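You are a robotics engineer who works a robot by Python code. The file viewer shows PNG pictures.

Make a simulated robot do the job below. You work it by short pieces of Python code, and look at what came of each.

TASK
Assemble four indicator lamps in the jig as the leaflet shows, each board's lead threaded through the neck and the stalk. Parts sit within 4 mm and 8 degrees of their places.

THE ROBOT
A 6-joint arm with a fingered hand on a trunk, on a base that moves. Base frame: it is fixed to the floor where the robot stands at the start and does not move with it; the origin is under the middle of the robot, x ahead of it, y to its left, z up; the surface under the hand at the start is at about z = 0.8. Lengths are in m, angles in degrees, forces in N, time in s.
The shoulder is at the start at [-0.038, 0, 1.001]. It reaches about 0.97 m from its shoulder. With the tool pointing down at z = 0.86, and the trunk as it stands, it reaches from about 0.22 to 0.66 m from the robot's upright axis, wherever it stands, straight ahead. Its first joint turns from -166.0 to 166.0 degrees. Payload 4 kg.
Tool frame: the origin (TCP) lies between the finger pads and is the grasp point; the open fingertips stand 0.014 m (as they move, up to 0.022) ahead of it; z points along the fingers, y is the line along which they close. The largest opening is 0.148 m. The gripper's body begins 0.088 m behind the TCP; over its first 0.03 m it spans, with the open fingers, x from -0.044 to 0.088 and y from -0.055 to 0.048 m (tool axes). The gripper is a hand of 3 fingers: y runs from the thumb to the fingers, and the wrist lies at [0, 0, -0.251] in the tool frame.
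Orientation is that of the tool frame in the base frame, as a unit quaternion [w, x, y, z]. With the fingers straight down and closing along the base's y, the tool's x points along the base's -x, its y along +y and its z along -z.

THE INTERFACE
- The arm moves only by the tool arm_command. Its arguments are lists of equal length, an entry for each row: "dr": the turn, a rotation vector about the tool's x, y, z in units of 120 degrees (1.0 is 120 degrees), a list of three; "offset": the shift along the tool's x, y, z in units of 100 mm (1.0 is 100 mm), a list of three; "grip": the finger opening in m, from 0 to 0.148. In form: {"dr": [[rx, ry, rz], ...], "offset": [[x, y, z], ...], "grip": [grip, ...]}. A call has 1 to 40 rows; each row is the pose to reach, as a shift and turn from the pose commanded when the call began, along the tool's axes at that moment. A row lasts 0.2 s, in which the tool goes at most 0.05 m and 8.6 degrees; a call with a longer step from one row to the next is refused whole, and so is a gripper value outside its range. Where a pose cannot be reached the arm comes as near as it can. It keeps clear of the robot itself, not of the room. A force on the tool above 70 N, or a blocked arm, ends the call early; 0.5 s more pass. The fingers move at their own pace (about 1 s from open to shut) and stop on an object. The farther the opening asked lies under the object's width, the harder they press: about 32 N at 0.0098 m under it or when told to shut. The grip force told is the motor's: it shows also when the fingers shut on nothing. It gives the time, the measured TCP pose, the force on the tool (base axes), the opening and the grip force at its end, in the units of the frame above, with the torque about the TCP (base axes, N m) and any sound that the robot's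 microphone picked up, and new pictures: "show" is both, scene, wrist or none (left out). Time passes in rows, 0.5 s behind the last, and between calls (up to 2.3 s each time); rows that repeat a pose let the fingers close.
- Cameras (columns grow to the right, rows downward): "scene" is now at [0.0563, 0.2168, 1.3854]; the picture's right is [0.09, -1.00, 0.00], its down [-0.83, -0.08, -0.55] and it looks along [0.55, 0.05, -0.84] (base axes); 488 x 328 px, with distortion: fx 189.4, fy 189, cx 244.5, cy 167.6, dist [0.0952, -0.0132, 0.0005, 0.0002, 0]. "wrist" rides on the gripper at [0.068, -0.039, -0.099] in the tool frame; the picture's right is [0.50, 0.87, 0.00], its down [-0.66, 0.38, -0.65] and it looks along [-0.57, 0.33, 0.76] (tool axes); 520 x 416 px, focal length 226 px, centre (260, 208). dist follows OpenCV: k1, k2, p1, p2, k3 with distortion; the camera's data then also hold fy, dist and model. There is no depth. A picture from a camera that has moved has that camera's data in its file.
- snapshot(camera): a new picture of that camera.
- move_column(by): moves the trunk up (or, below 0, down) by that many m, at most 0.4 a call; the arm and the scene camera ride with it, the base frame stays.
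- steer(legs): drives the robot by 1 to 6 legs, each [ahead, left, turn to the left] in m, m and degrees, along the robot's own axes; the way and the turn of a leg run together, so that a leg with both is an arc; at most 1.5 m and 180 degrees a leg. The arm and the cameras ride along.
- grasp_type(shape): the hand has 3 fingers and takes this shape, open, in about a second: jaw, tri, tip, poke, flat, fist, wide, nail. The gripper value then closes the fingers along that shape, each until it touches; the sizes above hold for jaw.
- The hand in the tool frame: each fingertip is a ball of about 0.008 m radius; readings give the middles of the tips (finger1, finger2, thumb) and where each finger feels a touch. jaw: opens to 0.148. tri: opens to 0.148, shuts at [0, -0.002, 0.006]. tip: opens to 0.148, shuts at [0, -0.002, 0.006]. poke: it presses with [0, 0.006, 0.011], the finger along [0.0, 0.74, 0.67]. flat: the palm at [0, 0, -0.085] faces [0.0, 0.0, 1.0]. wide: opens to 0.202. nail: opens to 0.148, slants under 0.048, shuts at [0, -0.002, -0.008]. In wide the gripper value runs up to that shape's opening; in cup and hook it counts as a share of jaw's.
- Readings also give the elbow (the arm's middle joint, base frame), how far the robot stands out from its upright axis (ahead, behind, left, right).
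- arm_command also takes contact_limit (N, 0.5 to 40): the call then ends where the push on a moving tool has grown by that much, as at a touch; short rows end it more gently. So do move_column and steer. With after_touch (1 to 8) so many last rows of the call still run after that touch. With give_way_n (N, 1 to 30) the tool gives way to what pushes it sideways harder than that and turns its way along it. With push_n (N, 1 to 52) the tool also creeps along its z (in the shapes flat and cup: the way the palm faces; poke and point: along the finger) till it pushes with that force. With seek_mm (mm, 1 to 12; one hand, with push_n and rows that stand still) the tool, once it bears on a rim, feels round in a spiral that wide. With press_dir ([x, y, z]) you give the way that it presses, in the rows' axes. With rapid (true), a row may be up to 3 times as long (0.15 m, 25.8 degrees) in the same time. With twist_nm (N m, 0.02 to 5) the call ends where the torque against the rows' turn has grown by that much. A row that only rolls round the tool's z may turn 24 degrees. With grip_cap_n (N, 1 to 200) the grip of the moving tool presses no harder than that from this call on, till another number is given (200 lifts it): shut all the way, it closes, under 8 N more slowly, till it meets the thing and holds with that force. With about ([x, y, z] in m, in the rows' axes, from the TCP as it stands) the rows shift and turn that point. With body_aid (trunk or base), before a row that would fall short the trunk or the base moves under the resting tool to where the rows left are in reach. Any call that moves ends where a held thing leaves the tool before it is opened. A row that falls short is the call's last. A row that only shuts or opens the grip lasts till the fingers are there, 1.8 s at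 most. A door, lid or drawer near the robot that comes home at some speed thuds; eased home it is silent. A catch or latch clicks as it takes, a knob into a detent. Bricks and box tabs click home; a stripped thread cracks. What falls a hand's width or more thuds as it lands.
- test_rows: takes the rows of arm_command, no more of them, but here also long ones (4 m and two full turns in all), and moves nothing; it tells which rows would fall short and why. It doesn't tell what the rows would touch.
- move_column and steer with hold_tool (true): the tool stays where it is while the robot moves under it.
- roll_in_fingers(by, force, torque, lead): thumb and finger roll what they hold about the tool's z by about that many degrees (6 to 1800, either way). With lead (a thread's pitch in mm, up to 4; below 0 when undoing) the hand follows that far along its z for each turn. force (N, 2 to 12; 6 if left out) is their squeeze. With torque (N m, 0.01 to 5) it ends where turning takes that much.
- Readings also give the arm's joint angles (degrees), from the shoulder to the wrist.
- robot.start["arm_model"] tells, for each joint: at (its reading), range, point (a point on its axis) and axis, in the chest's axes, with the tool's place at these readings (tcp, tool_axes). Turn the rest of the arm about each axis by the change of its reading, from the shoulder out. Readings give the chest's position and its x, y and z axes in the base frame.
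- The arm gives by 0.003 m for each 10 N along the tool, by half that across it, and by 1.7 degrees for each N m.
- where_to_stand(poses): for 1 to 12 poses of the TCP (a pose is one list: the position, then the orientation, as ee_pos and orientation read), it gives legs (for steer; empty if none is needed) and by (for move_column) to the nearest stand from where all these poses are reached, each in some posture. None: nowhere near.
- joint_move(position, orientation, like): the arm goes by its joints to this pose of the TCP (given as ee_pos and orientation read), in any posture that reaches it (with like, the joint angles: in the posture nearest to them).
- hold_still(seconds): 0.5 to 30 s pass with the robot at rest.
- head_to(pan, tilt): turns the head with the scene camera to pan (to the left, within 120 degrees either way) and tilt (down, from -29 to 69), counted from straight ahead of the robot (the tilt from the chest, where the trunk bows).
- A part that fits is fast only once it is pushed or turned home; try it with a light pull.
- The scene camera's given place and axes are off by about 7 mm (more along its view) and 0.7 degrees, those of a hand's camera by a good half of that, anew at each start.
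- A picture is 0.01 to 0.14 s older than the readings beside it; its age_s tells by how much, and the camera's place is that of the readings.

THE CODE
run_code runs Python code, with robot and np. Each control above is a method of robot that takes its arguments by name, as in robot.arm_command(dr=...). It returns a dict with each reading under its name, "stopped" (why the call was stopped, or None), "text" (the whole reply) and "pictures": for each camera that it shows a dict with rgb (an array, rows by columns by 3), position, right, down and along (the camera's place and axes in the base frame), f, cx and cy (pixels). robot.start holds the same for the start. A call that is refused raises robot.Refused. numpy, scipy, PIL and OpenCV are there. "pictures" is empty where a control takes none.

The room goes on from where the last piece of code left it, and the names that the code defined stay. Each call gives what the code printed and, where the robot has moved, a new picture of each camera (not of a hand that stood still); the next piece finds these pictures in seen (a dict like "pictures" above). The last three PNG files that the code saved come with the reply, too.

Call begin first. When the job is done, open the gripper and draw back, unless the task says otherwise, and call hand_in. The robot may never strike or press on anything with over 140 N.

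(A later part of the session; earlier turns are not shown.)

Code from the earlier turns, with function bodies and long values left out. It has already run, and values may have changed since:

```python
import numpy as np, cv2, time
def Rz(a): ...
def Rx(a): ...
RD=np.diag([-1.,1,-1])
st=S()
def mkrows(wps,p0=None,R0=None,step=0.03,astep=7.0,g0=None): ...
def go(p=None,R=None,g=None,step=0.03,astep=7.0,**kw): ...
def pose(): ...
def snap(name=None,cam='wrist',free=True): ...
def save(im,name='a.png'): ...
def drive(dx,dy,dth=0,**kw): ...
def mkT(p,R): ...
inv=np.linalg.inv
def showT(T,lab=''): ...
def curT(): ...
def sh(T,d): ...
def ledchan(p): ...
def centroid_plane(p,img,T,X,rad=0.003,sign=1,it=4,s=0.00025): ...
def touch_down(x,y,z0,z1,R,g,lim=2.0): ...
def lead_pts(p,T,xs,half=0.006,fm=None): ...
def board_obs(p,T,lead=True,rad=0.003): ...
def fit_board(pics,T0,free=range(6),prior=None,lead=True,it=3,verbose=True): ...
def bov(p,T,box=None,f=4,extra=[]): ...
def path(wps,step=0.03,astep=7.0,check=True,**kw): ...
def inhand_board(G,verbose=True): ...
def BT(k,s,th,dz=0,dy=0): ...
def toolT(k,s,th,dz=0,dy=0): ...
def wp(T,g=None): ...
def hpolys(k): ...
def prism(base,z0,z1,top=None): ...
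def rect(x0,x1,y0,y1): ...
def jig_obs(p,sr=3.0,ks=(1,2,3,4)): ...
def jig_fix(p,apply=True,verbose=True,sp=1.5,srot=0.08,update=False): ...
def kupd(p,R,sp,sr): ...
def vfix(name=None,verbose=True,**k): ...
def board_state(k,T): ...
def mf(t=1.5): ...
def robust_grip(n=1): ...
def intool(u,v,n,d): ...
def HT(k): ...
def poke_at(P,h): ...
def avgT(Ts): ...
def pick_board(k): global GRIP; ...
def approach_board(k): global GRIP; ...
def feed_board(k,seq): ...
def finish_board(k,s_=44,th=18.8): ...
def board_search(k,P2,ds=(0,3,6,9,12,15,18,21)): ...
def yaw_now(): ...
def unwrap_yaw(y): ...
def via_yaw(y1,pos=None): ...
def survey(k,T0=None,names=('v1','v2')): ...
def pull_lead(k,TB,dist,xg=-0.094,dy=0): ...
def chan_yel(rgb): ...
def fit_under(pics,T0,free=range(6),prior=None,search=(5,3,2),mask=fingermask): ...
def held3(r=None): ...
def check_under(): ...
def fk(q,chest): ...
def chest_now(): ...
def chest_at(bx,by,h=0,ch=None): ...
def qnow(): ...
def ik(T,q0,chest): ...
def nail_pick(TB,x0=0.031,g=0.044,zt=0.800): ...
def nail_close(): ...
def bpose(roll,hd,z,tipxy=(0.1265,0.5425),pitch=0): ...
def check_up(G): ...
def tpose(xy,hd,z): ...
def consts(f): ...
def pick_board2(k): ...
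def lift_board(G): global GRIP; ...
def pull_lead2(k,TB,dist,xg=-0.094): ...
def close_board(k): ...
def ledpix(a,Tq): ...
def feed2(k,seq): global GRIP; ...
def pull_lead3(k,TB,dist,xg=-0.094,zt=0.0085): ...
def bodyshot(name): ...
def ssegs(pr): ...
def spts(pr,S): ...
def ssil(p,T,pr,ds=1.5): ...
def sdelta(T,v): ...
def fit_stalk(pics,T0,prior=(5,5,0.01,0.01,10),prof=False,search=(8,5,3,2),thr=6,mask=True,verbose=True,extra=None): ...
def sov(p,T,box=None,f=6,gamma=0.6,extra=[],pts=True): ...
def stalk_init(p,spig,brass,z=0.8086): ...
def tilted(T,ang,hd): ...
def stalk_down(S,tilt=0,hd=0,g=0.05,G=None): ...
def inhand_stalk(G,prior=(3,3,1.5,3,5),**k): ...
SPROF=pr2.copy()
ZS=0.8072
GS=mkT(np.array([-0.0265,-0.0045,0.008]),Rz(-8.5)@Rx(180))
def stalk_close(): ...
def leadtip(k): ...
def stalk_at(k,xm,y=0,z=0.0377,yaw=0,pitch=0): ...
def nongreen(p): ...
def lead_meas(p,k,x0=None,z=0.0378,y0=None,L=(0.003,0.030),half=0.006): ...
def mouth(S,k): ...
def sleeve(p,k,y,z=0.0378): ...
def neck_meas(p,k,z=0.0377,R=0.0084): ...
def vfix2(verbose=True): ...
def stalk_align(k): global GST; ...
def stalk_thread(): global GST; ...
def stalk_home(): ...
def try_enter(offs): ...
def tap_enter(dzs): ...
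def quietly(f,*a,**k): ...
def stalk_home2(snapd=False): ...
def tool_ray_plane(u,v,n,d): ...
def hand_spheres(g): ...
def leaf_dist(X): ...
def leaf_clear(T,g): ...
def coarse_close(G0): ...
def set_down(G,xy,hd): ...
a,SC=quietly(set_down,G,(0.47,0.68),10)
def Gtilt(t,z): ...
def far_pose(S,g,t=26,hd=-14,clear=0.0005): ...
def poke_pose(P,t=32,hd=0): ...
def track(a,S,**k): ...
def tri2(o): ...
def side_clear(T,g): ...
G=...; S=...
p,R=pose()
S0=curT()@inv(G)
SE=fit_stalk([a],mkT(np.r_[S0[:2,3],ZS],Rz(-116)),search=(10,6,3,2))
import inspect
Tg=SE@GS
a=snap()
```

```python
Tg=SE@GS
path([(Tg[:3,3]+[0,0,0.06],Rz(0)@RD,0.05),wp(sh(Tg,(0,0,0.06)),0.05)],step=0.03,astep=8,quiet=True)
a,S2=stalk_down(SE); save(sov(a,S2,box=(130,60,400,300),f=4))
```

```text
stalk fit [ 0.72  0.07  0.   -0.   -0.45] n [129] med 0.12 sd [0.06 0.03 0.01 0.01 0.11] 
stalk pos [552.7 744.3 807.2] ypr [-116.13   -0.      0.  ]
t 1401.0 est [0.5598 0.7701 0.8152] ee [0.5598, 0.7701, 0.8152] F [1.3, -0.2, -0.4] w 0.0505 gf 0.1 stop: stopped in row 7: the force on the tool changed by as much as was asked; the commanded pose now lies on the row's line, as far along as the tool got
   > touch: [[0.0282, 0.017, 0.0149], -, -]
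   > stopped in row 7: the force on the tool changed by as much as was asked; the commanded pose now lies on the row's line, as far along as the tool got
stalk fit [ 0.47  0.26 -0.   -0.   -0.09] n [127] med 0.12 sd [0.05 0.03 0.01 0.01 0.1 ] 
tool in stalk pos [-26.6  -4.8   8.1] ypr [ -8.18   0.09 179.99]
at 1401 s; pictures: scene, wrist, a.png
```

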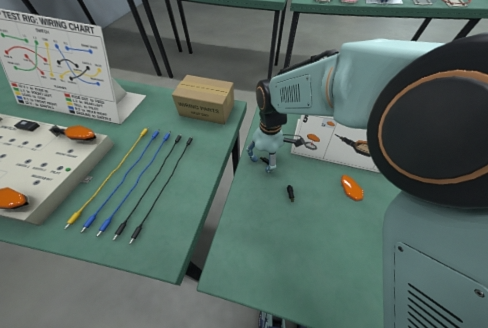

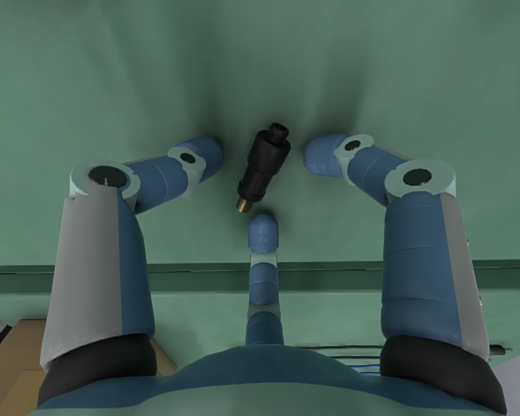

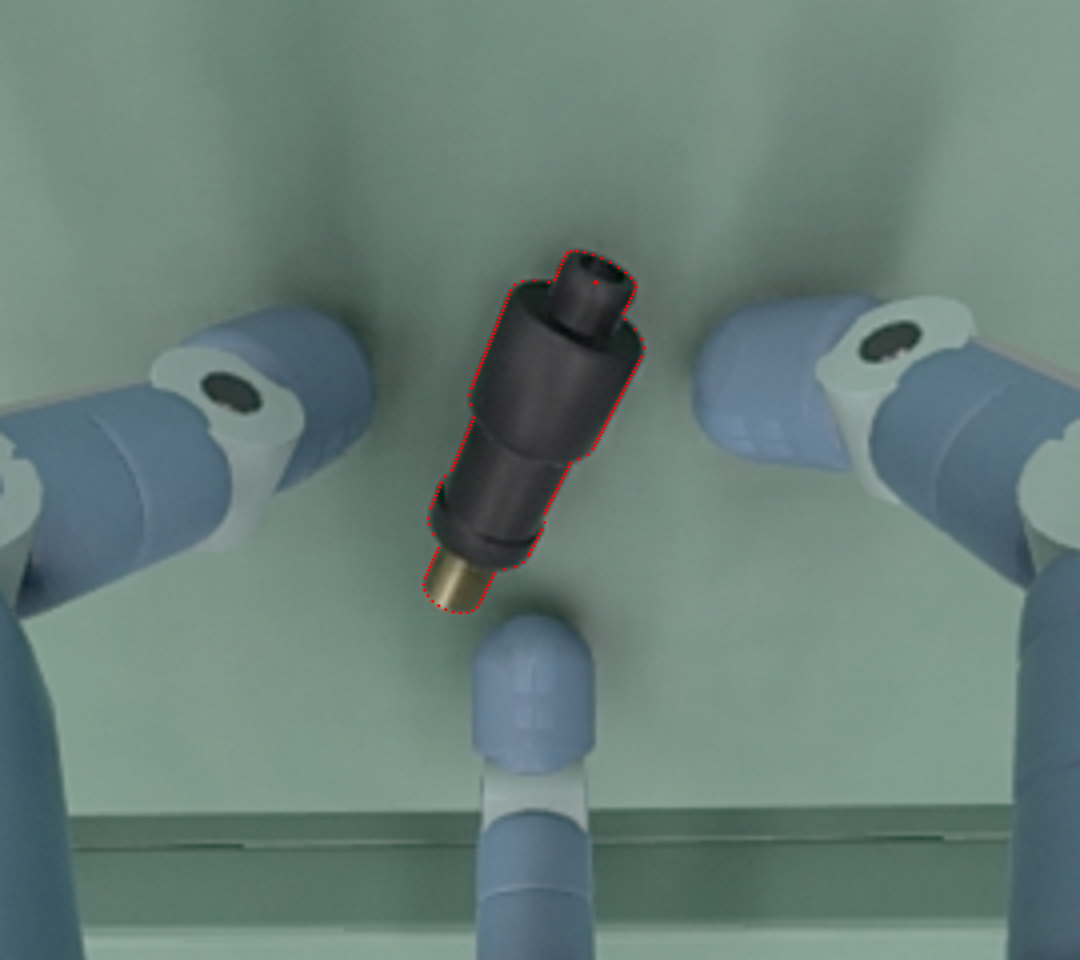

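```python
a,S,G=stalk_close(); GST=G; save(sov(a,S,box=(130,60,400,300),f=3))
```

```text
t 1404.0 est [0.5602 0.7702 0.8158] ee [0.5603, 0.7713, 0.8168] F [0.7, 2.2, 2.4] w 0.0215 gf 0.0 stop: None
   > mean force: [-0.19, 0.36, 1.21]
   > touch: [-, [-0.0142, 0.0062, 0.0133], [0.0013, -0.0126, 0.006]]
[[0.0181, 0.0104, 0.006], [-0.0149, 0.0088, 0.008], [0.0002, -0.0198, 0.0059]]
stalk fit [-0.64 -1.16 -0.73 -0.79 -2.86] n [84] med 0.13 sd [0.16 0.08 0.35 0.59 0.17] 
   tool in stalk pos [-27.   -4.1   8.8] ypr [ -6.55   0.78 179.89]
Traceback (most recent call last):
  File "code206", line 1, in <module>
    a,S,G=stalk_close(); GST=G; save(sov(a,S,box=(130,60,400,300),f=3))
          ~~~~~~~~~~~^^
  File "code159", line 7, in stalk_close
    assert held3()
           ~~~~~^^
AssertionError
at 1404 s; pictures: scene, wrist
```

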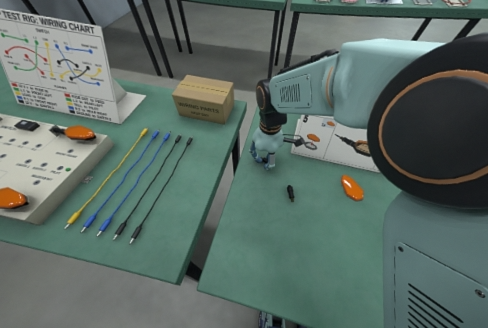

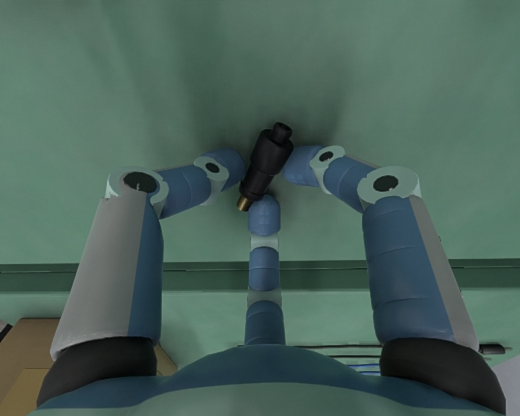

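```python
r=go(g=0,grip_cap_n=10); print(r['fingertips'],r['touch'],r['text'])
a,S,G=inhand_stalk(mkT(np.array([-0.028,-0.005,0.008]),Rz(-9.4)@Rx(180))); save(sov(a,S,box=(130,60,400,300),f=3))
```

```text
t 1404.7 est [0.5603 0.7699 0.8155] ee [0.5602, 0.769, 0.8149] F [-0.6, -0.2, -0.3] w 0.0191 gf 10.2 stop: None
   > mean force: [-0.26, 0.78, 1.81]
   > touch: [[0.0098, 0.002, 0.0037], [-0.0054, 0.0025, 0.0055], [0.001, -0.0145, 0.0054]]
[[0.0115, 0.0081, 0.003], [-0.0069, 0.0067, 0.0053], [0.0003, -0.0192, 0.0062]] [[0.0098, 0.002, 0.0037], [-0.0054, 0.0025, 0.0055], [0.001, -0.0145, 0.0054]] time: 1404.7
ee_pos: [0.5602, 0.769, 0.8149]
orientation: [0.0, -0.462, 0.887, -0.003]
contact_force: [-0.6, -0.2, -0.3]
mean force: [-0.26, 0.78, 1.81]
torque: [0.01, 0.0, 0.0]
width: 0.0191
gripper_force: 10.2
shape: jaw
fingertips: [[0.0115, 0.0081, 0.003], [-0.0069, 0.0067, 0.0053], [0.0003, -0.0192, 0.0062]]
touch: [[0.0098, 0.002, 0.0037], [-0.0054, 0.0025, 0.0055], [0.001, -0.0145, 0.0054]]
joint angles: [-25.5, 23.8, 0.0, 91.0, -6.9, 54.2, -115.7]
elbow: [0.2939, 0.6259, 1.2342]
joints allow a turn about the tool's z of: [280.0, -50.0]
trunk travel left (down, up): [-0.104, 0.213]
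robot x, y, heading: [0.0926, 0.5456, 0.2]
stands out: [0.526, 0.318, 0.338, 0.26]
chest position: [0.0297, 0.545, 0.96]
chest axes: [[0.9768, 0.0058, -0.2141], [-0.0059, 1.0, 0.0], [0.2141, 0.0013, 0.9768]]
head pan, tilt: [9.9, 55.0]
stalk fit [ 2.47 -0.98 -2.1  -2.57  1.26] n [54] med 0.2 sd [0.26 0.09 0.46 0.93 0.19] 
   tool in stalk pos [-30.1  -3.8  10.5] ypr [-10.67   2.53 179.55]
at 1405 s; pictures: scene, wrist, a.png
```

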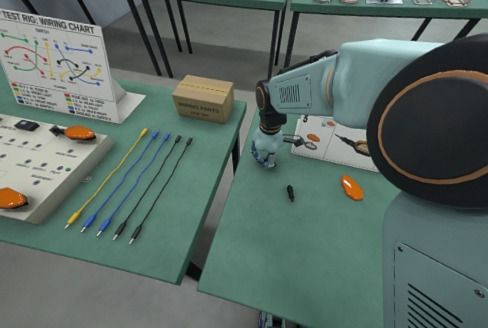

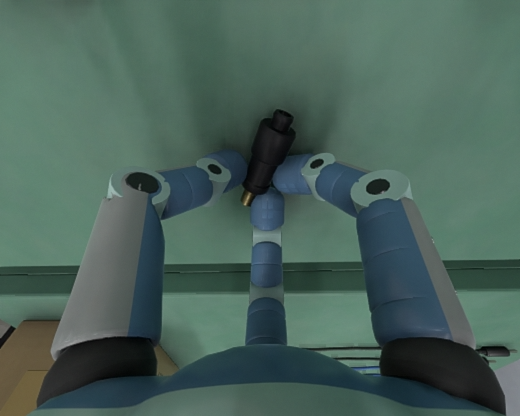

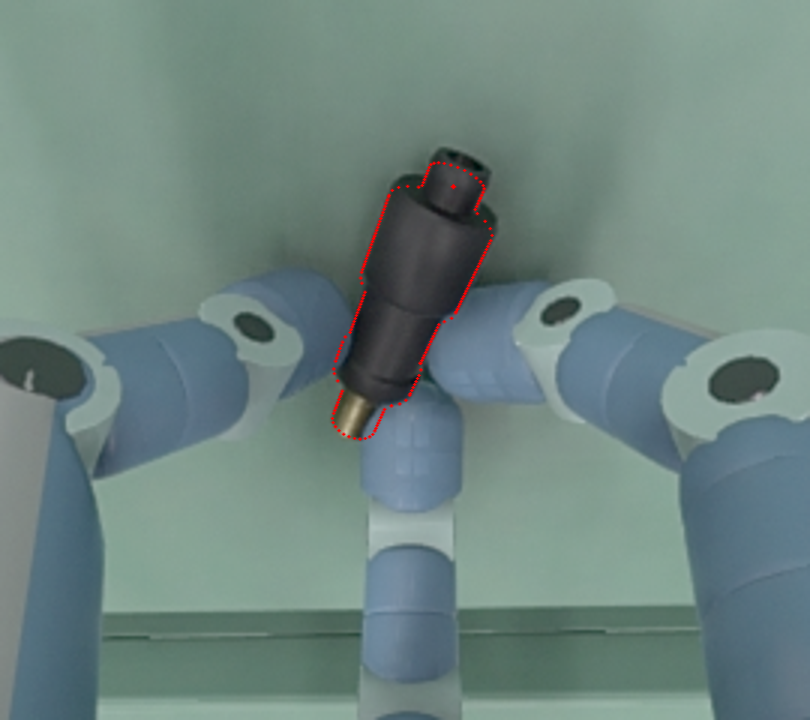

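```python
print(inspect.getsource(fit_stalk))
for x0,z0 in ((-0.031,0.008),(-0.033,0.008),(-0.033,0.005),(-0.030,0.005)):
    S=fit_stalk([a],curT()@inv(mkT(np.array([x0,-0.004,z0]),Rz(-10.5)@Rx(180))),search=(5,3,2),prior=(4,4,4,6,5)); G=inv(S)@curT(); showT(G); showT(S)
save(sov(a,S,box=(200,80,340,240),f=7))
```

```text
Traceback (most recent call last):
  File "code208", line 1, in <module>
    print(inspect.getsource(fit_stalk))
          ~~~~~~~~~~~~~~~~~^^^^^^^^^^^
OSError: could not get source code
at 1405 s; pictures: none, as the robot has not moved
```

```python
for x0,z0 in ((-0.031,0.008),(-0.033,0.008),(-0.033,0.005),(-0.030,0.005)):
    S=fit_stalk([a],curT()@inv(mkT(np.array([x0,-0.004,z0]),Rz(-10.5)@Rx(180))),search=(5,3,2),prior=(4,4,4,6,5)); G=inv(S)@curT(); showT(G); showT(S)
save(sov(a,S,box=(200,80,340,240),f=7))
```

```text
stalk fit [ 2.08  0.24 -0.06  0.51 -0.42] n [85] med 0.15 sd [0.12 0.06 0.33 0.7  0.16] 
 pos [-33.1  -4.3   8. ] ypr [ -10.08   -0.5  -179.91]
 pos [550.6 738.  807.2] ypr [-114.33    0.63    0.  ]
stalk fit [ 0.07  0.24 -0.1   0.55 -0.44] n [86] med 0.13 sd [0.12 0.06 0.33 0.7  0.16] 
 pos [-33.1  -4.3   8. ] ypr [ -10.07   -0.55 -179.9 ]
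 pos [550.6 738.1 807.1] ypr [-114.34    0.67    0.  ]
stalk fit [ 0.09  0.24 -3.06  0.45 -0.42] n [85] med 0.13 sd [0.12 0.06 0.33 0.69 0.16] 
 pos [-33.1  -4.3   8. ] ypr [ -10.08   -0.44 -179.92]
 pos [550.6 738.  807.2] ypr [-114.33    0.57    0.  ]
stalk fit [ 0.23 -0.14 -5.27 -2.84  0.11] n [55] med 0.18 sd [0.35 0.09 0.47 0.96 0.21] 
 pos [-29.7  -3.8  10.7] ypr [-10.63   2.79 179.48]
 pos [551.6 740.7 806.3] ypr [-113.8    -2.72    0.  ]
at 1405 s; pictures: a.png
```

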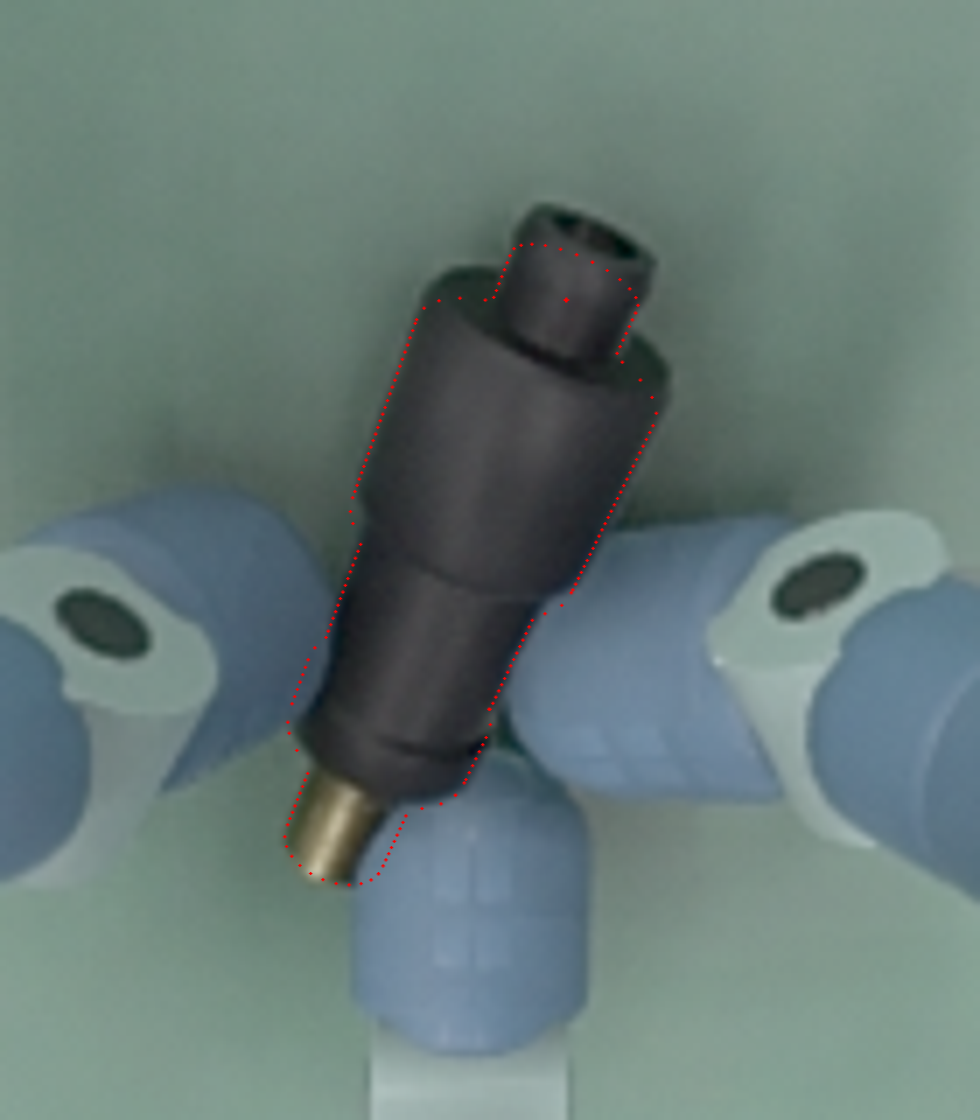

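```python
G=mkT(np.array([-0.0331,-0.0043,0.008]),Rz(-10.08)@Rx(180))
p,R=pose(); go(p+[0,0,0.012],R,0,step=0.004,quiet=True); print(st.r['touch']); a,S,G=inhand_stalk(G); go(g=0,grip_cap_n=15,quiet=True); print(st.r['touch']); a,S,G=inhand_stalk(G)
st.r=robot.hold_still(seconds=2); a,S,G=inhand_stalk(G); print(held3(),st.r['touch'],st.r['fingertips'])
save(sov(a,S,box=(200,80,340,240),f=6))
```

```text
[[0.0088, 0.001, 0.0045], [-0.0061, 0.0011, 0.0058], [0.0017, -0.0155, 0.0063]]
stalk fit [ 0.59  1.04 -0.65  0.86  0.64] n [92] med 0.14 sd [0.11 0.07 0.29 0.63 0.15] 
   tool in stalk pos [-33.9  -5.2   8.5] ypr [ -10.72   -0.85 -179.84]
[[0.0087, 0.0013, 0.0033], [-0.0051, 0.001, 0.0051], [0.0016, -0.0149, 0.0049]]
stalk fit [0.29 0.21 0.56 1.12 0.15] n [90] med 0.15 sd [0.11 0.06 0.3  0.67 0.16] 
   tool in stalk pos [-34.3  -5.4   7.7] ypr [ -10.88   -1.95 -179.63]
stalk fit [ 0.31  0.94  0.1  -0.33  0.82] n [89] med 0.13 sd [0.1  0.06 0.29 0.65 0.14] 
   tool in stalk pos [-34.7  -6.1   7.6] ypr [ -11.7    -1.63 -179.7 ]
True [[0.0104, 0.0004, 0.0029], [-0.006, 0.0004, 0.0047], [0.0018, -0.0159, 0.0051]] [[0.0114, 0.0049, 0.0034], [-0.0056, 0.0038, 0.0048], [0.0001, -0.0206, 0.0059]]
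at 1408 s; pictures: scene, wrist, a.png
```

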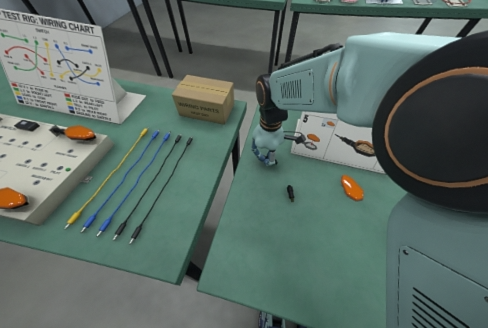

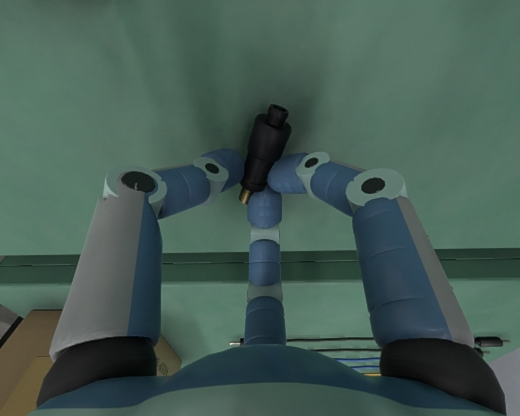

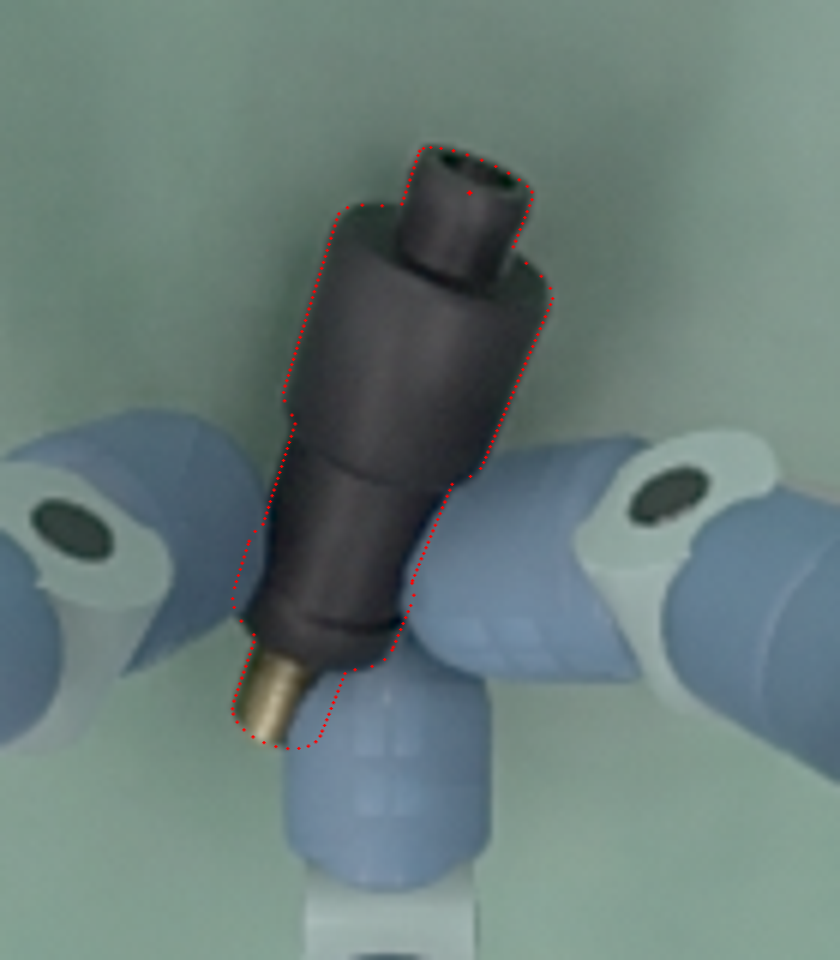

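```python
S=curT()@inv(G); showT(S)
# turn by -100 deg low over the table
hd0=np.degrees(np.arctan2(S[1,0],S[0,0])); p,R=pose(); y0=unwrap_yaw(yaw_now()); print(y0)
wps=[(p+np.array([-0.05,-0.0,0])*f,Rz(y0-100*f)@RD,0) for f in (0.5,1.0)]
print([leaf_clear(mkT(w[0],w[1]),0.02)[0] for w in wps])
path(wps,step=0.01,astep=7,quiet=True); a,S,G=inhand_stalk(G); print(held3(),st.r['touch'])
a,S=set_down(G,S[:2,3],np.degrees(np.arctan2(S[1,0],S[0,0]))); SE=S
save(sov(a,S,box=(130,60,400,300),f=3))
```

```text
pos [552.6 735.9 818.9] ypr [-112.95    1.69    0.16]
55.349313684492245
[np.float64(88.3), np.float64(94.2)]
stalk fit [ 0.19  0.05  0.13 -1.44  0.28] n [99] med 0.14 sd [0.1  0.06 0.27 0.53 0.14] 
   tool in stalk pos [-34.7  -6.1   7.8] ypr [ -11.98   -0.23 -179.99]
True [[0.0095, 0.0001, 0.0028], [-0.0052, -0.0003, 0.0053], [0.0005, -0.0159, 0.0049]]
stalk fit [ 0.02  0.01  0.01  0.07 -0.  ] n [97] med 0.13 sd [0.11 0.06 0.27 0.53 0.14] 
   tool in stalk pos [-34.8  -6.1   7.8] ypr [ -11.97   -0.29 -179.98]
t 1415.3 est [0.5115 0.7705 0.8153] ee [0.5116, 0.7705, 0.8154] F [0.0, 0.2, 0.0] w 0.0197 gf 14.8 stop: stopped in row 6: the force on the tool changed by as much as was asked; the commanded pose now lies on the row's line, as far along as the tool got
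   > touch: [[0.0107, 0.0005, 0.0034], [-0.0054, 0.0005, 0.0052], [0.0014, -0.0161, 0.0051]]
   > stopped in row 6: the force on the tool changed by as much as was asked; the commanded pose now lies on the row's line, as far along as the tool got
stalk fit [ 0.08 -0.06 -0.   -0.   -1.56] n [139] med 0.12 sd [0.05 0.03 0.01 0.01 0.11] 
lies at pos [479.2 784.6 807.2] ypr [145.92  -0.     0.  ]
at 1419 s; pictures: scene, wrist, a.png
```

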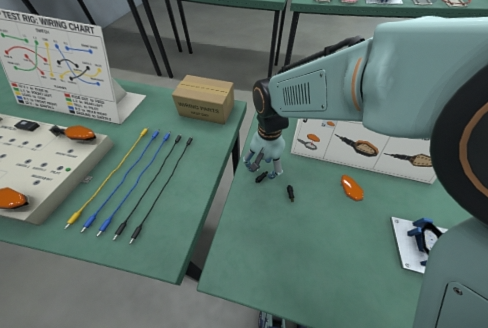

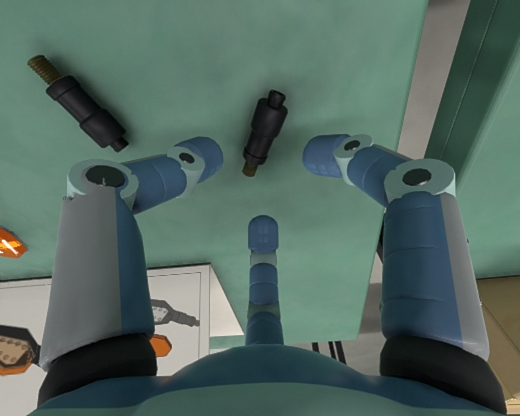

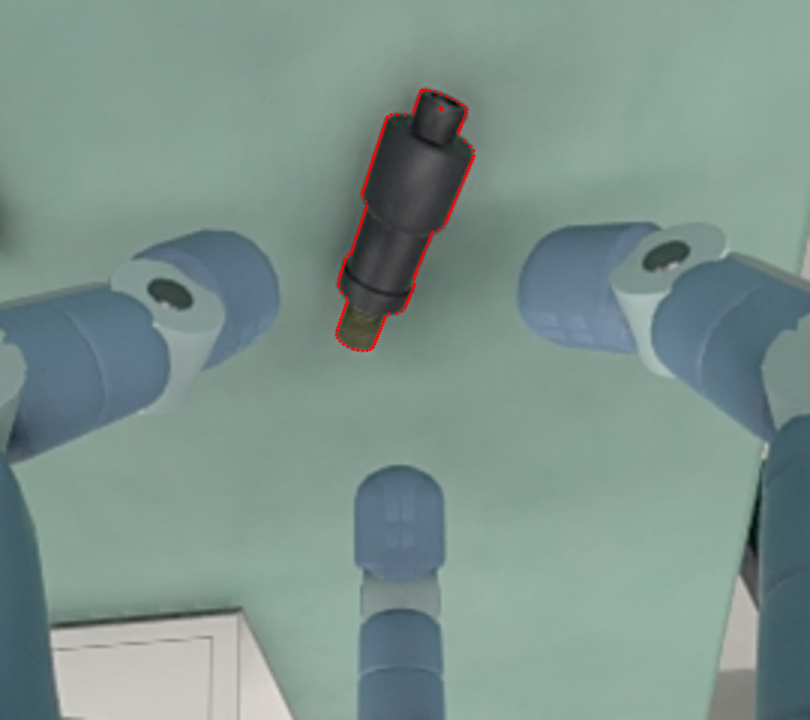

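```python
a,S2=stalk_down(SE)
go(None,None,0.032,quiet=True); print(st.r['touch'],st.r['contact_force'],pose()[0]); 
a=snap(); S2=fit_stalk([a],S2,search=(4,2.5,2)); showT(inv(S2)@curT(),'tool in stalk')
p,R=pose(); r=go(p-[0,0,0.0002],R,0.032,contact_limit=2,quiet=True); print(r['touch'])
r=go(g=0,grip_cap_n=10); print(r['fingertips'])
a,S,G=inhand_stalk(mkT(np.array([-0.028,-0.005,0.008]),Rz(-9.4)@Rx(180)))
save(sov(a,S,box=(130,60,400,300),f=3))
```

```text
stalk fit [ 0.76  1.03 -0.   -0.    0.1 ] n [131] med 0.24 sd [0.06 0.03 0.01 0.01 0.12] 
stalk pos [478.  784.1 807.2] ypr [146.02  -0.     0.  ]
t 1425.1 est [0.5031 0.7731 0.816 ] ee [0.5031, 0.7731, 0.8161] F [0.4, 0.8, 0.8] w 0.0517 gf 0.0 stop: stopped in row 7: the force on the tool changed by as much as was asked; the commanded pose now lies on the row's line, as far along as the tool got
   > touch: [-, [-0.0293, 0.0134, 0.0154], -]
   > stopped in row 7: the force on the tool changed by as much as was asked; the commanded pose now lies on the row's line, as far along as the tool got
stalk fit [-0.21  0.07 -0.   -0.   -0.07] n [129] med 0.13 sd [0.05 0.03 0.01 0.01 0.1 ] 
tool in stalk pos [-26.3  -4.6   9.6] ypr [ -8.46   0.18 179.85]
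Traceback (most recent call last):
  File "code213", line 2, in <module>
    go(None,None,0.032,quiet=True); print(st.r['touch'],st.r['contact_force'],pose()[0]);
                                          ~~~~^^^^^^^^^
KeyError: 'touch'
at 1427 s; pictures: scene, wrist
```

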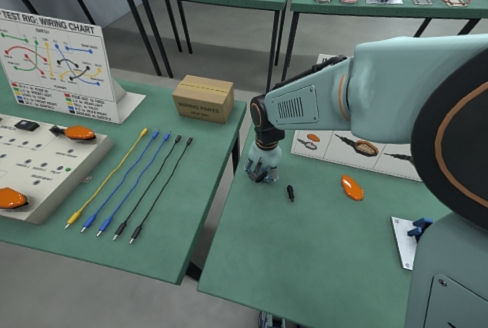

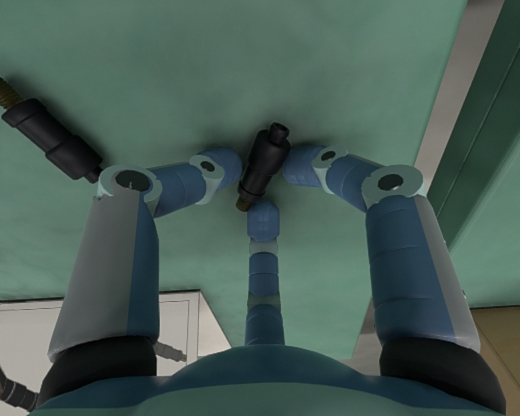

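```python
print(st.r['text'])
a=snap(); S2=fit_stalk([a],S2,search=(4,2.5,2)); showT(inv(S2)@curT(),'tool in stalk')
p,R=pose(); r=go(p-[0,0,0.0004],R,0.032,contact_limit=2,quiet=True); print(r.get('touch'))
r=go(g=0,grip_cap_n=10); print(r['fingertips'])
a,S,G=inhand_stalk(mkT(np.array([-0.028,-0.005,0.008]),Rz(-9.4)@Rx(180)))
save(sov(a,S,box=(130,60,400,300),f=3))
```

```text
time: 1426.8
ee_pos: [0.503, 0.7733, 0.8169]
orientation: [0.001, 0.362, 0.932, 0.002]
contact_force: [-0.2, 0.2, -0.1]
mean force: [0.1, -0.03, 0.21]
torque: [0.0, 0.0, -0.01]
width: 0.0298
gripper_force: 0.1
shape: jaw
fingertips: [[0.0192, 0.0107, 0.0051], [-0.0186, 0.0106, 0.0063], [-0.0005, -0.0234, 0.0062]]
joint angles: [-28.8, 17.5, 0.0, 102.6, -7.9, 49.1, -13.7]
elbow: [0.2614, 0.6191, 1.262]
joints allow a turn about the tool's z of: [180.0, -160.0]
trunk travel left (down, up): [-0.104, 0.213]
robot x, y, heading: [0.0926, 0.5456, 0.2]
stands out: [0.475, 0.318, 0.338, 0.26]
chest position: [0.0297, 0.5451, 0.9601]
chest axes: [[0.9768, 0.0059, -0.214], [-0.006, 1.0, 0.0], [0.214, 0.0013, 0.9768]]
head pan, tilt: [9.9, 55.0]
stalk fit [-0.06 -0.18 -0.   -0.   -0.93] n [104] med 0.23 sd [0.06 0.04 0.01 0.01 0.12] 
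tool in stalk pos [-26.1  -4.5   9.6] ypr [ -7.53   0.18 179.85]
t 1427.9 est [0.5023 0.7722 0.8151] ee [0.5023, 0.7722, 0.8151] F [0.2, 0.4, 0.7] w 0.0323 gf 0.0 stop: stopped in row 1: the force on the tool changed by as much as was asked; the commanded pose now lies on the row's line, as far along as the tool got
   > stopped in row 1: the force on the tool changed by as much as was asked; the commanded pose now lies on the row's line, as far along as the tool got
None
t 1429.0 est [0.5025 0.7728 0.8152] ee [0.5027, 0.7734, 0.8152] F [0.5, -0.8, 0.0] w 0.017 gf 9.7 stop: None
   > mean force: [0.11, -0.22, 1.04]
   > touch: [[0.0116, 0.0028, 0.0046], [-0.0103, 0.005, 0.0055], [0.0009, -0.0122, 0.0065]]
[[0.013, 0.0093, 0.0045], [-0.0122, 0.0092, 0.0057], [0.0009, -0.0183, 0.006]]
stalk fit [-0.54 -1.84 -1.73  0.67 -0.07] n [82] med 0.17 sd [0.18 0.09 0.41 0.66 0.17] 
   tool in stalk pos [-27.6  -3.2   9.7] ypr [  -9.33   -0.66 -179.89]
at 1429 s; pictures: scene, wrist, a.png
```

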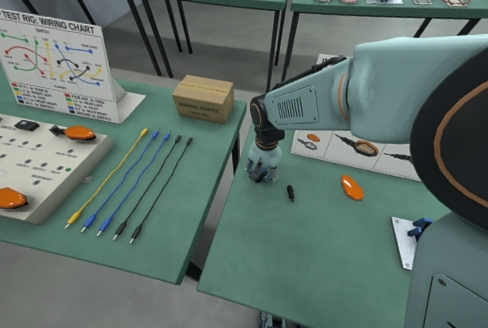

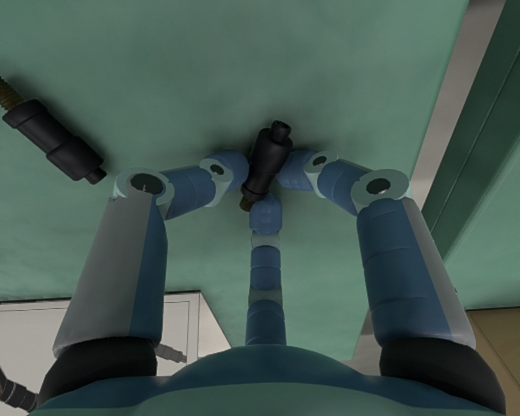

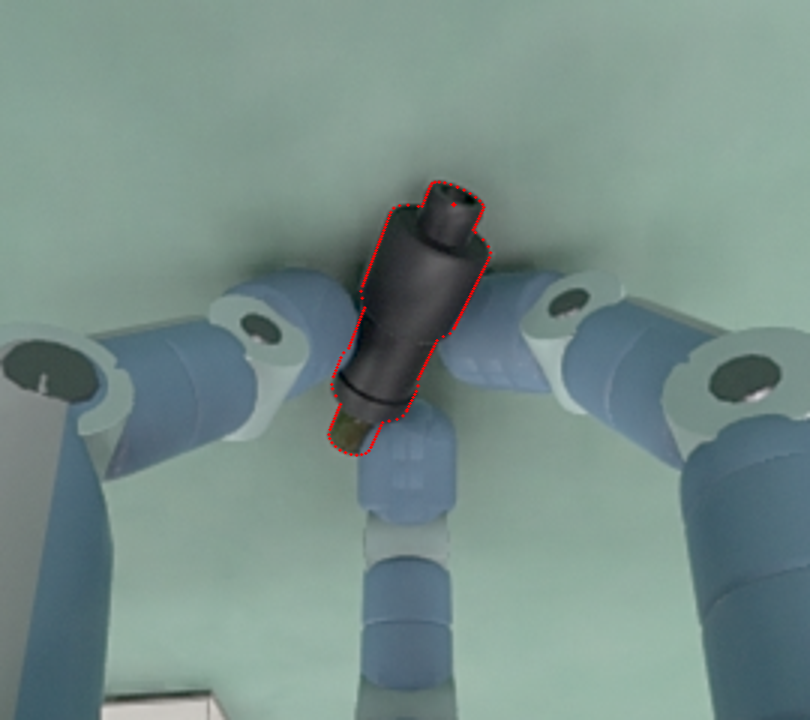

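```python
p,R=pose(); go(p+[0,0,0.015],R,0,step=0.006,quiet=True); go(g=0,grip_cap_n=15,quiet=True); a,S,G=inhand_stalk(G)
st.r=robot.hold_still(seconds=2); a,S,G=inhand_stalk(G); assert held3(); print(st.r['touch'])
p,R=pose(); y0=unwrap_yaw(yaw_now()); print(y0)
p1=np.array([0.48,0.745,0.85])
wps=[(p+[0,0,0.018],R,0),(p1,Rz(y0-60)@RD,0),(p1,Rz(-120)@RD,0),(p1,Rz(-190)@RD,0)]
print([leaf_clear(mkT(w[0],w[1]),0.02)[0] for w in wps])
path(wps,step=0.012,astep=7,quiet=True); a,S,G=inhand_stalk(G); print(held3(),st.r['touch']); GST=G
save(sov(a,S,box=(130,60,400,300),f=3))
```

```text
stalk fit [1.08 1.01 1.06 0.06 0.53] n [87] med 0.13 sd [0.13 0.07 0.3  0.54 0.15] 
   tool in stalk pos [-28.7  -4.1   8.6] ypr [  -9.85   -0.72 -179.88]
stalk fit [ 0.41  0.6  -0.07  0.07  0.41] n [88] med 0.13 sd [0.13 0.07 0.29 0.54 0.15] 
   tool in stalk pos [-29.1  -4.7   8.7] ypr [ -10.26   -0.79 -179.87]
[[0.0112, 0.0016, 0.0053], [-0.0099, 0.0021, 0.0051], [0.0005, -0.0142, 0.0058]]
-42.58015746532024
[np.float64(110.4), np.float64(131.9), np.float64(133.1), np.float64(116.4)]
stalk fit [ 0.52  0.26  0.43 -1.26  0.79] n [82] med 0.12 sd [0.13 0.06 0.29 0.51 0.14] 
   tool in stalk pos [-29.6  -4.8   8.4] ypr [-11.05   0.45 179.9 ]
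True [[0.0107, 0.0007, 0.0051], [-0.0092, 0.003, 0.006], [0.0011, -0.0134, 0.0064]]
at 1438 s; pictures: scene, wrist, a.png
```

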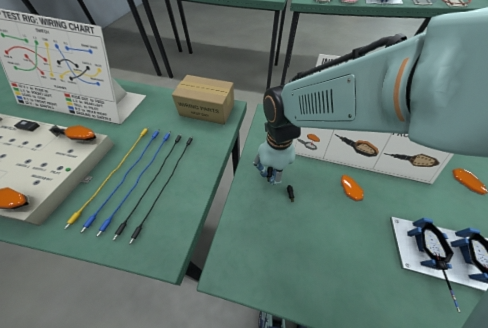

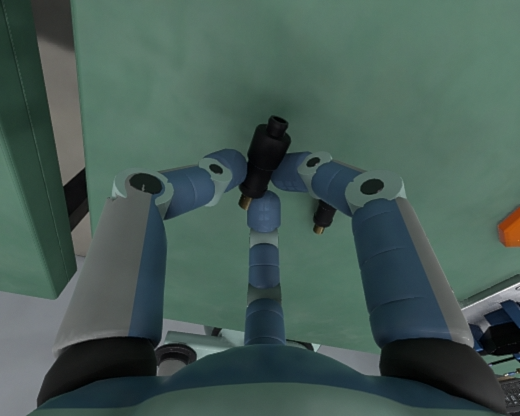

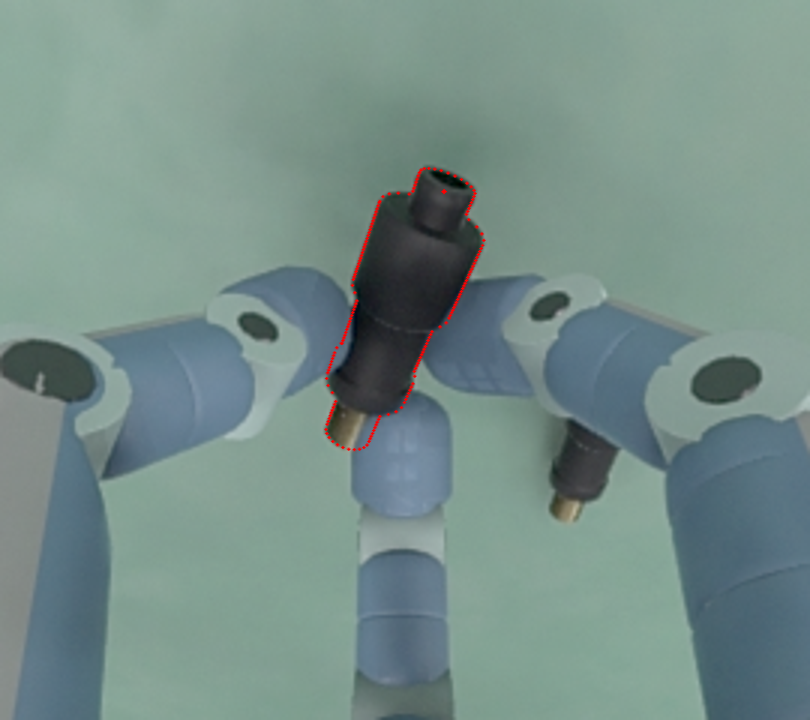

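```python
p,R=pose(); go(np.r_[p[:2],0.865],R,0,quiet=True)
drive(-0.215,-0.02); print(st.r['text'].split('robot x')[1][:40])
a,S,GST=inhand_stalk(GST); assert held3()
p,R=pose(); print(p)
path([(np.array([0.27,0.6,0.875]),R,0),(np.array([0.26,0.46,0.885]),R,0)],step=0.02,quiet=True)
a,S,GST=inhand_stalk(GST); assert held3()
save(stalk_align(3))
```

```text
t 1440.5 est [0.2672 0.7242 0.8654] ee [0.2675, 0.7237, 0.8656] F [0.0, -0.3, 0.2] w 0.0162 gf 15.0 stop: None
   > touch: [[0.0113, 0.0015, 0.0053], [-0.0092, 0.0031, 0.0058], [0.001, -0.0143, 0.0062]]
   base [-0.122, 0.5222, 0.2]
, y, heading: [-0.122, 0.5222, 0.2]
stan
stalk fit [0.09 0.03 0.2  0.02 0.03] n [79] med 0.12 sd [0.14 0.06 0.3  0.53 0.14] 
   tool in stalk pos [-29.7  -4.8   8.2] ypr [-11.08   0.43 179.9 ]
[0.2672 0.7242 0.8654]
stalk fit [ 0.26 -0.02 -0.1   0.19 -0.33] n [82] med 0.11 sd [0.13 0.06 0.29 0.52 0.14] 
   tool in stalk pos [-29.9  -4.9   8.3] ypr [-10.75   0.24 179.94]
jig_fix [ 0.75 -0.87  0.75 -0.    0.   -0.  ] n 253 med 0.16 sd [0.06 0.14 0.26]
stalk fit [ 0.19 -0.05 -0.02  0.29 -0.31] n [82] med 0.12 sd [0.13 0.06 0.3  0.53 0.14] 
   tool in stalk pos [-30.1  -4.9   8.2] ypr [-10.44  -0.05 179.99]
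stalk fit [ 0.01 -0.    0.01 -0.02 -0.01] n [81] med 0.12 sd [0.13 0.06 0.29 0.52 0.14] 
   tool in stalk pos [-30.1  -4.9   8.2] ypr [-10.42  -0.02 179.99]
tip [-132.9    2.4   37.3] yaw 1.2 expected [-133.7    2.2   37.4]
   tool in stalk pos [-30.1  -4.9   8.3] ypr [-10.43   0.03 179.98]
lateral miss 0.32 mouth [-135.9    2.3   36.8]
{'k': 3, 'tip': array([-0.1329,  0.0024,  0.0373]), 'y': np.float64(0.002754088524367256), 'z': np.float64(0.03707840003778197), 'yl': np.float64(0.03328915927594092), 'sl': array([-125.9, -114.7, -106.4,  -97.2])}
at 1455 s; pictures: scene, wrist, a.png
```

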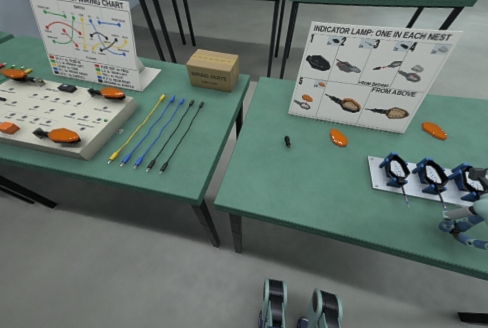

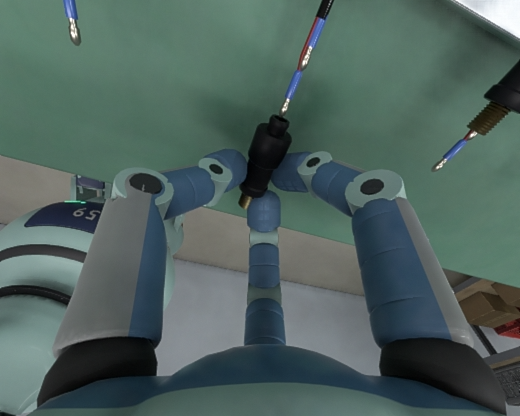

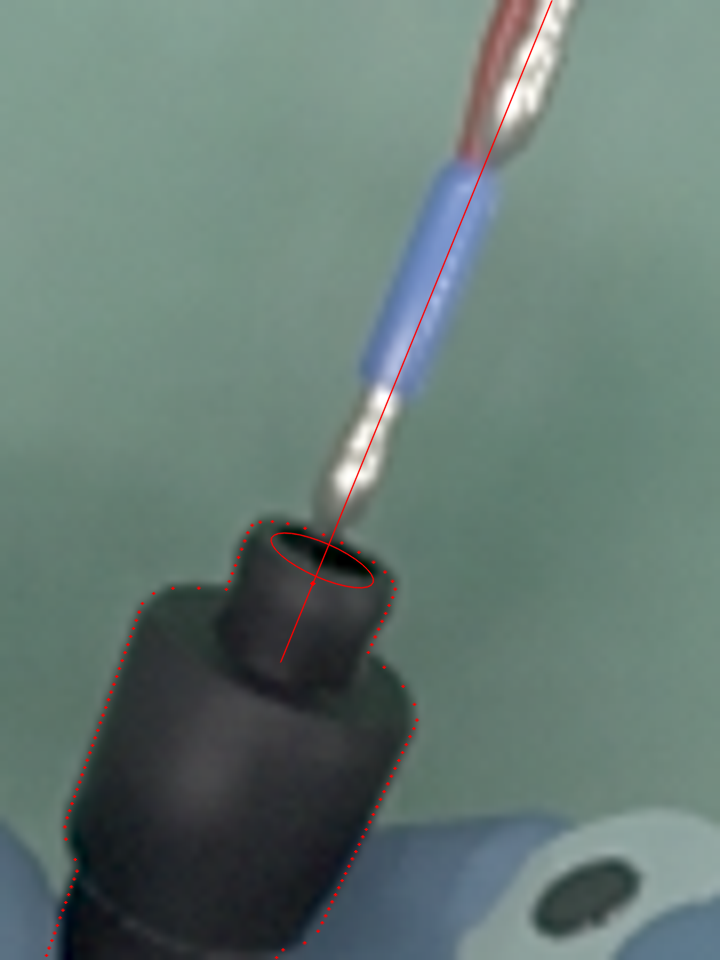

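```python
save(stalk_thread())
```

```text
sleeve [-126.  -114.5 -106.4  -97.4] before [-125.9 -114.7 -106.4  -97.2]
jig_fix [ 0.66  0.3   1.29  0.   -0.   -0.  ] n 194 med 0.21 sd [0.05 0.27 0.5 ]
neck [ -0.5 -60.4  42.2] mouth [-82.4   3.6  38.5]
jig_fix [ 0.31 -1.12  0.02 -0.   -0.   -0.04] n 254 med 0.13 sd [0.05 0.07 0.15]
stalk fit [-0.28 -0.08 -0.09 -0.19  0.09] n [79] med 0.12 sd [0.09 0.05 0.15 0.33 0.12] 
neck [ -0.5 -60.3  40.1] mouth [-64.4  -1.7  37.8]
at 1464 s; pictures: scene, wrist, a.png
```

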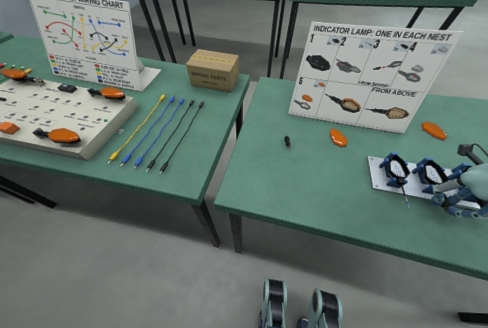

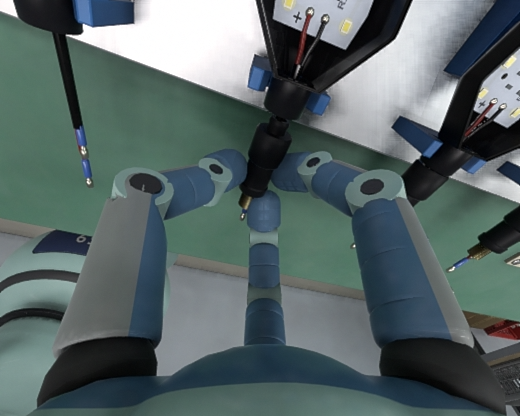

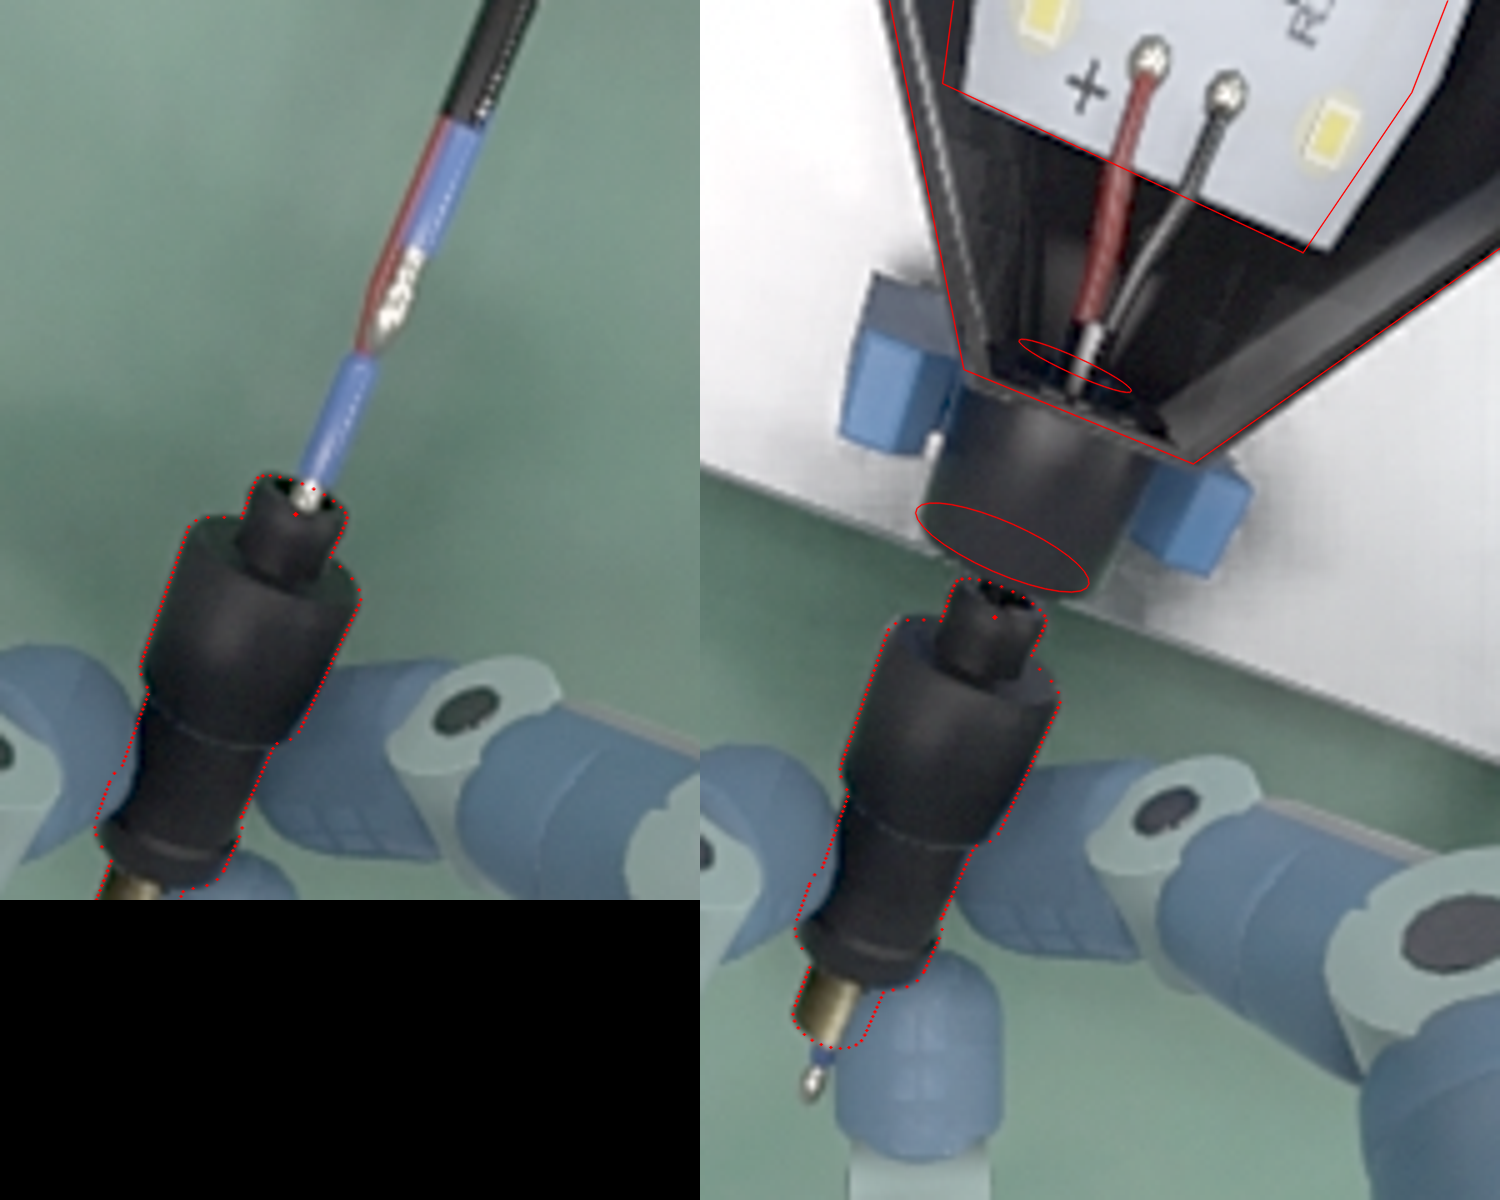

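```python
ok,a,sn=quietly(tap_enter,[0.0003,0.001,-0.0004,0.0016])
print(ok,sn); save(sov(a,curT()@inv(GST),box=(220,30,360,230),f=5,extra=hpolys(3)))
```

```text
TAP dz 0.3 mouth [-59.1   0.3  37.2] neck -0.2 -59.7 miss 0.66 []
TAP dz 1.0 mouth [-56.4   0.2  38.9] neck -0.1 -59.6 miss -0.14 []
True False
at 1470 s; pictures: scene, wrist, a.png
```

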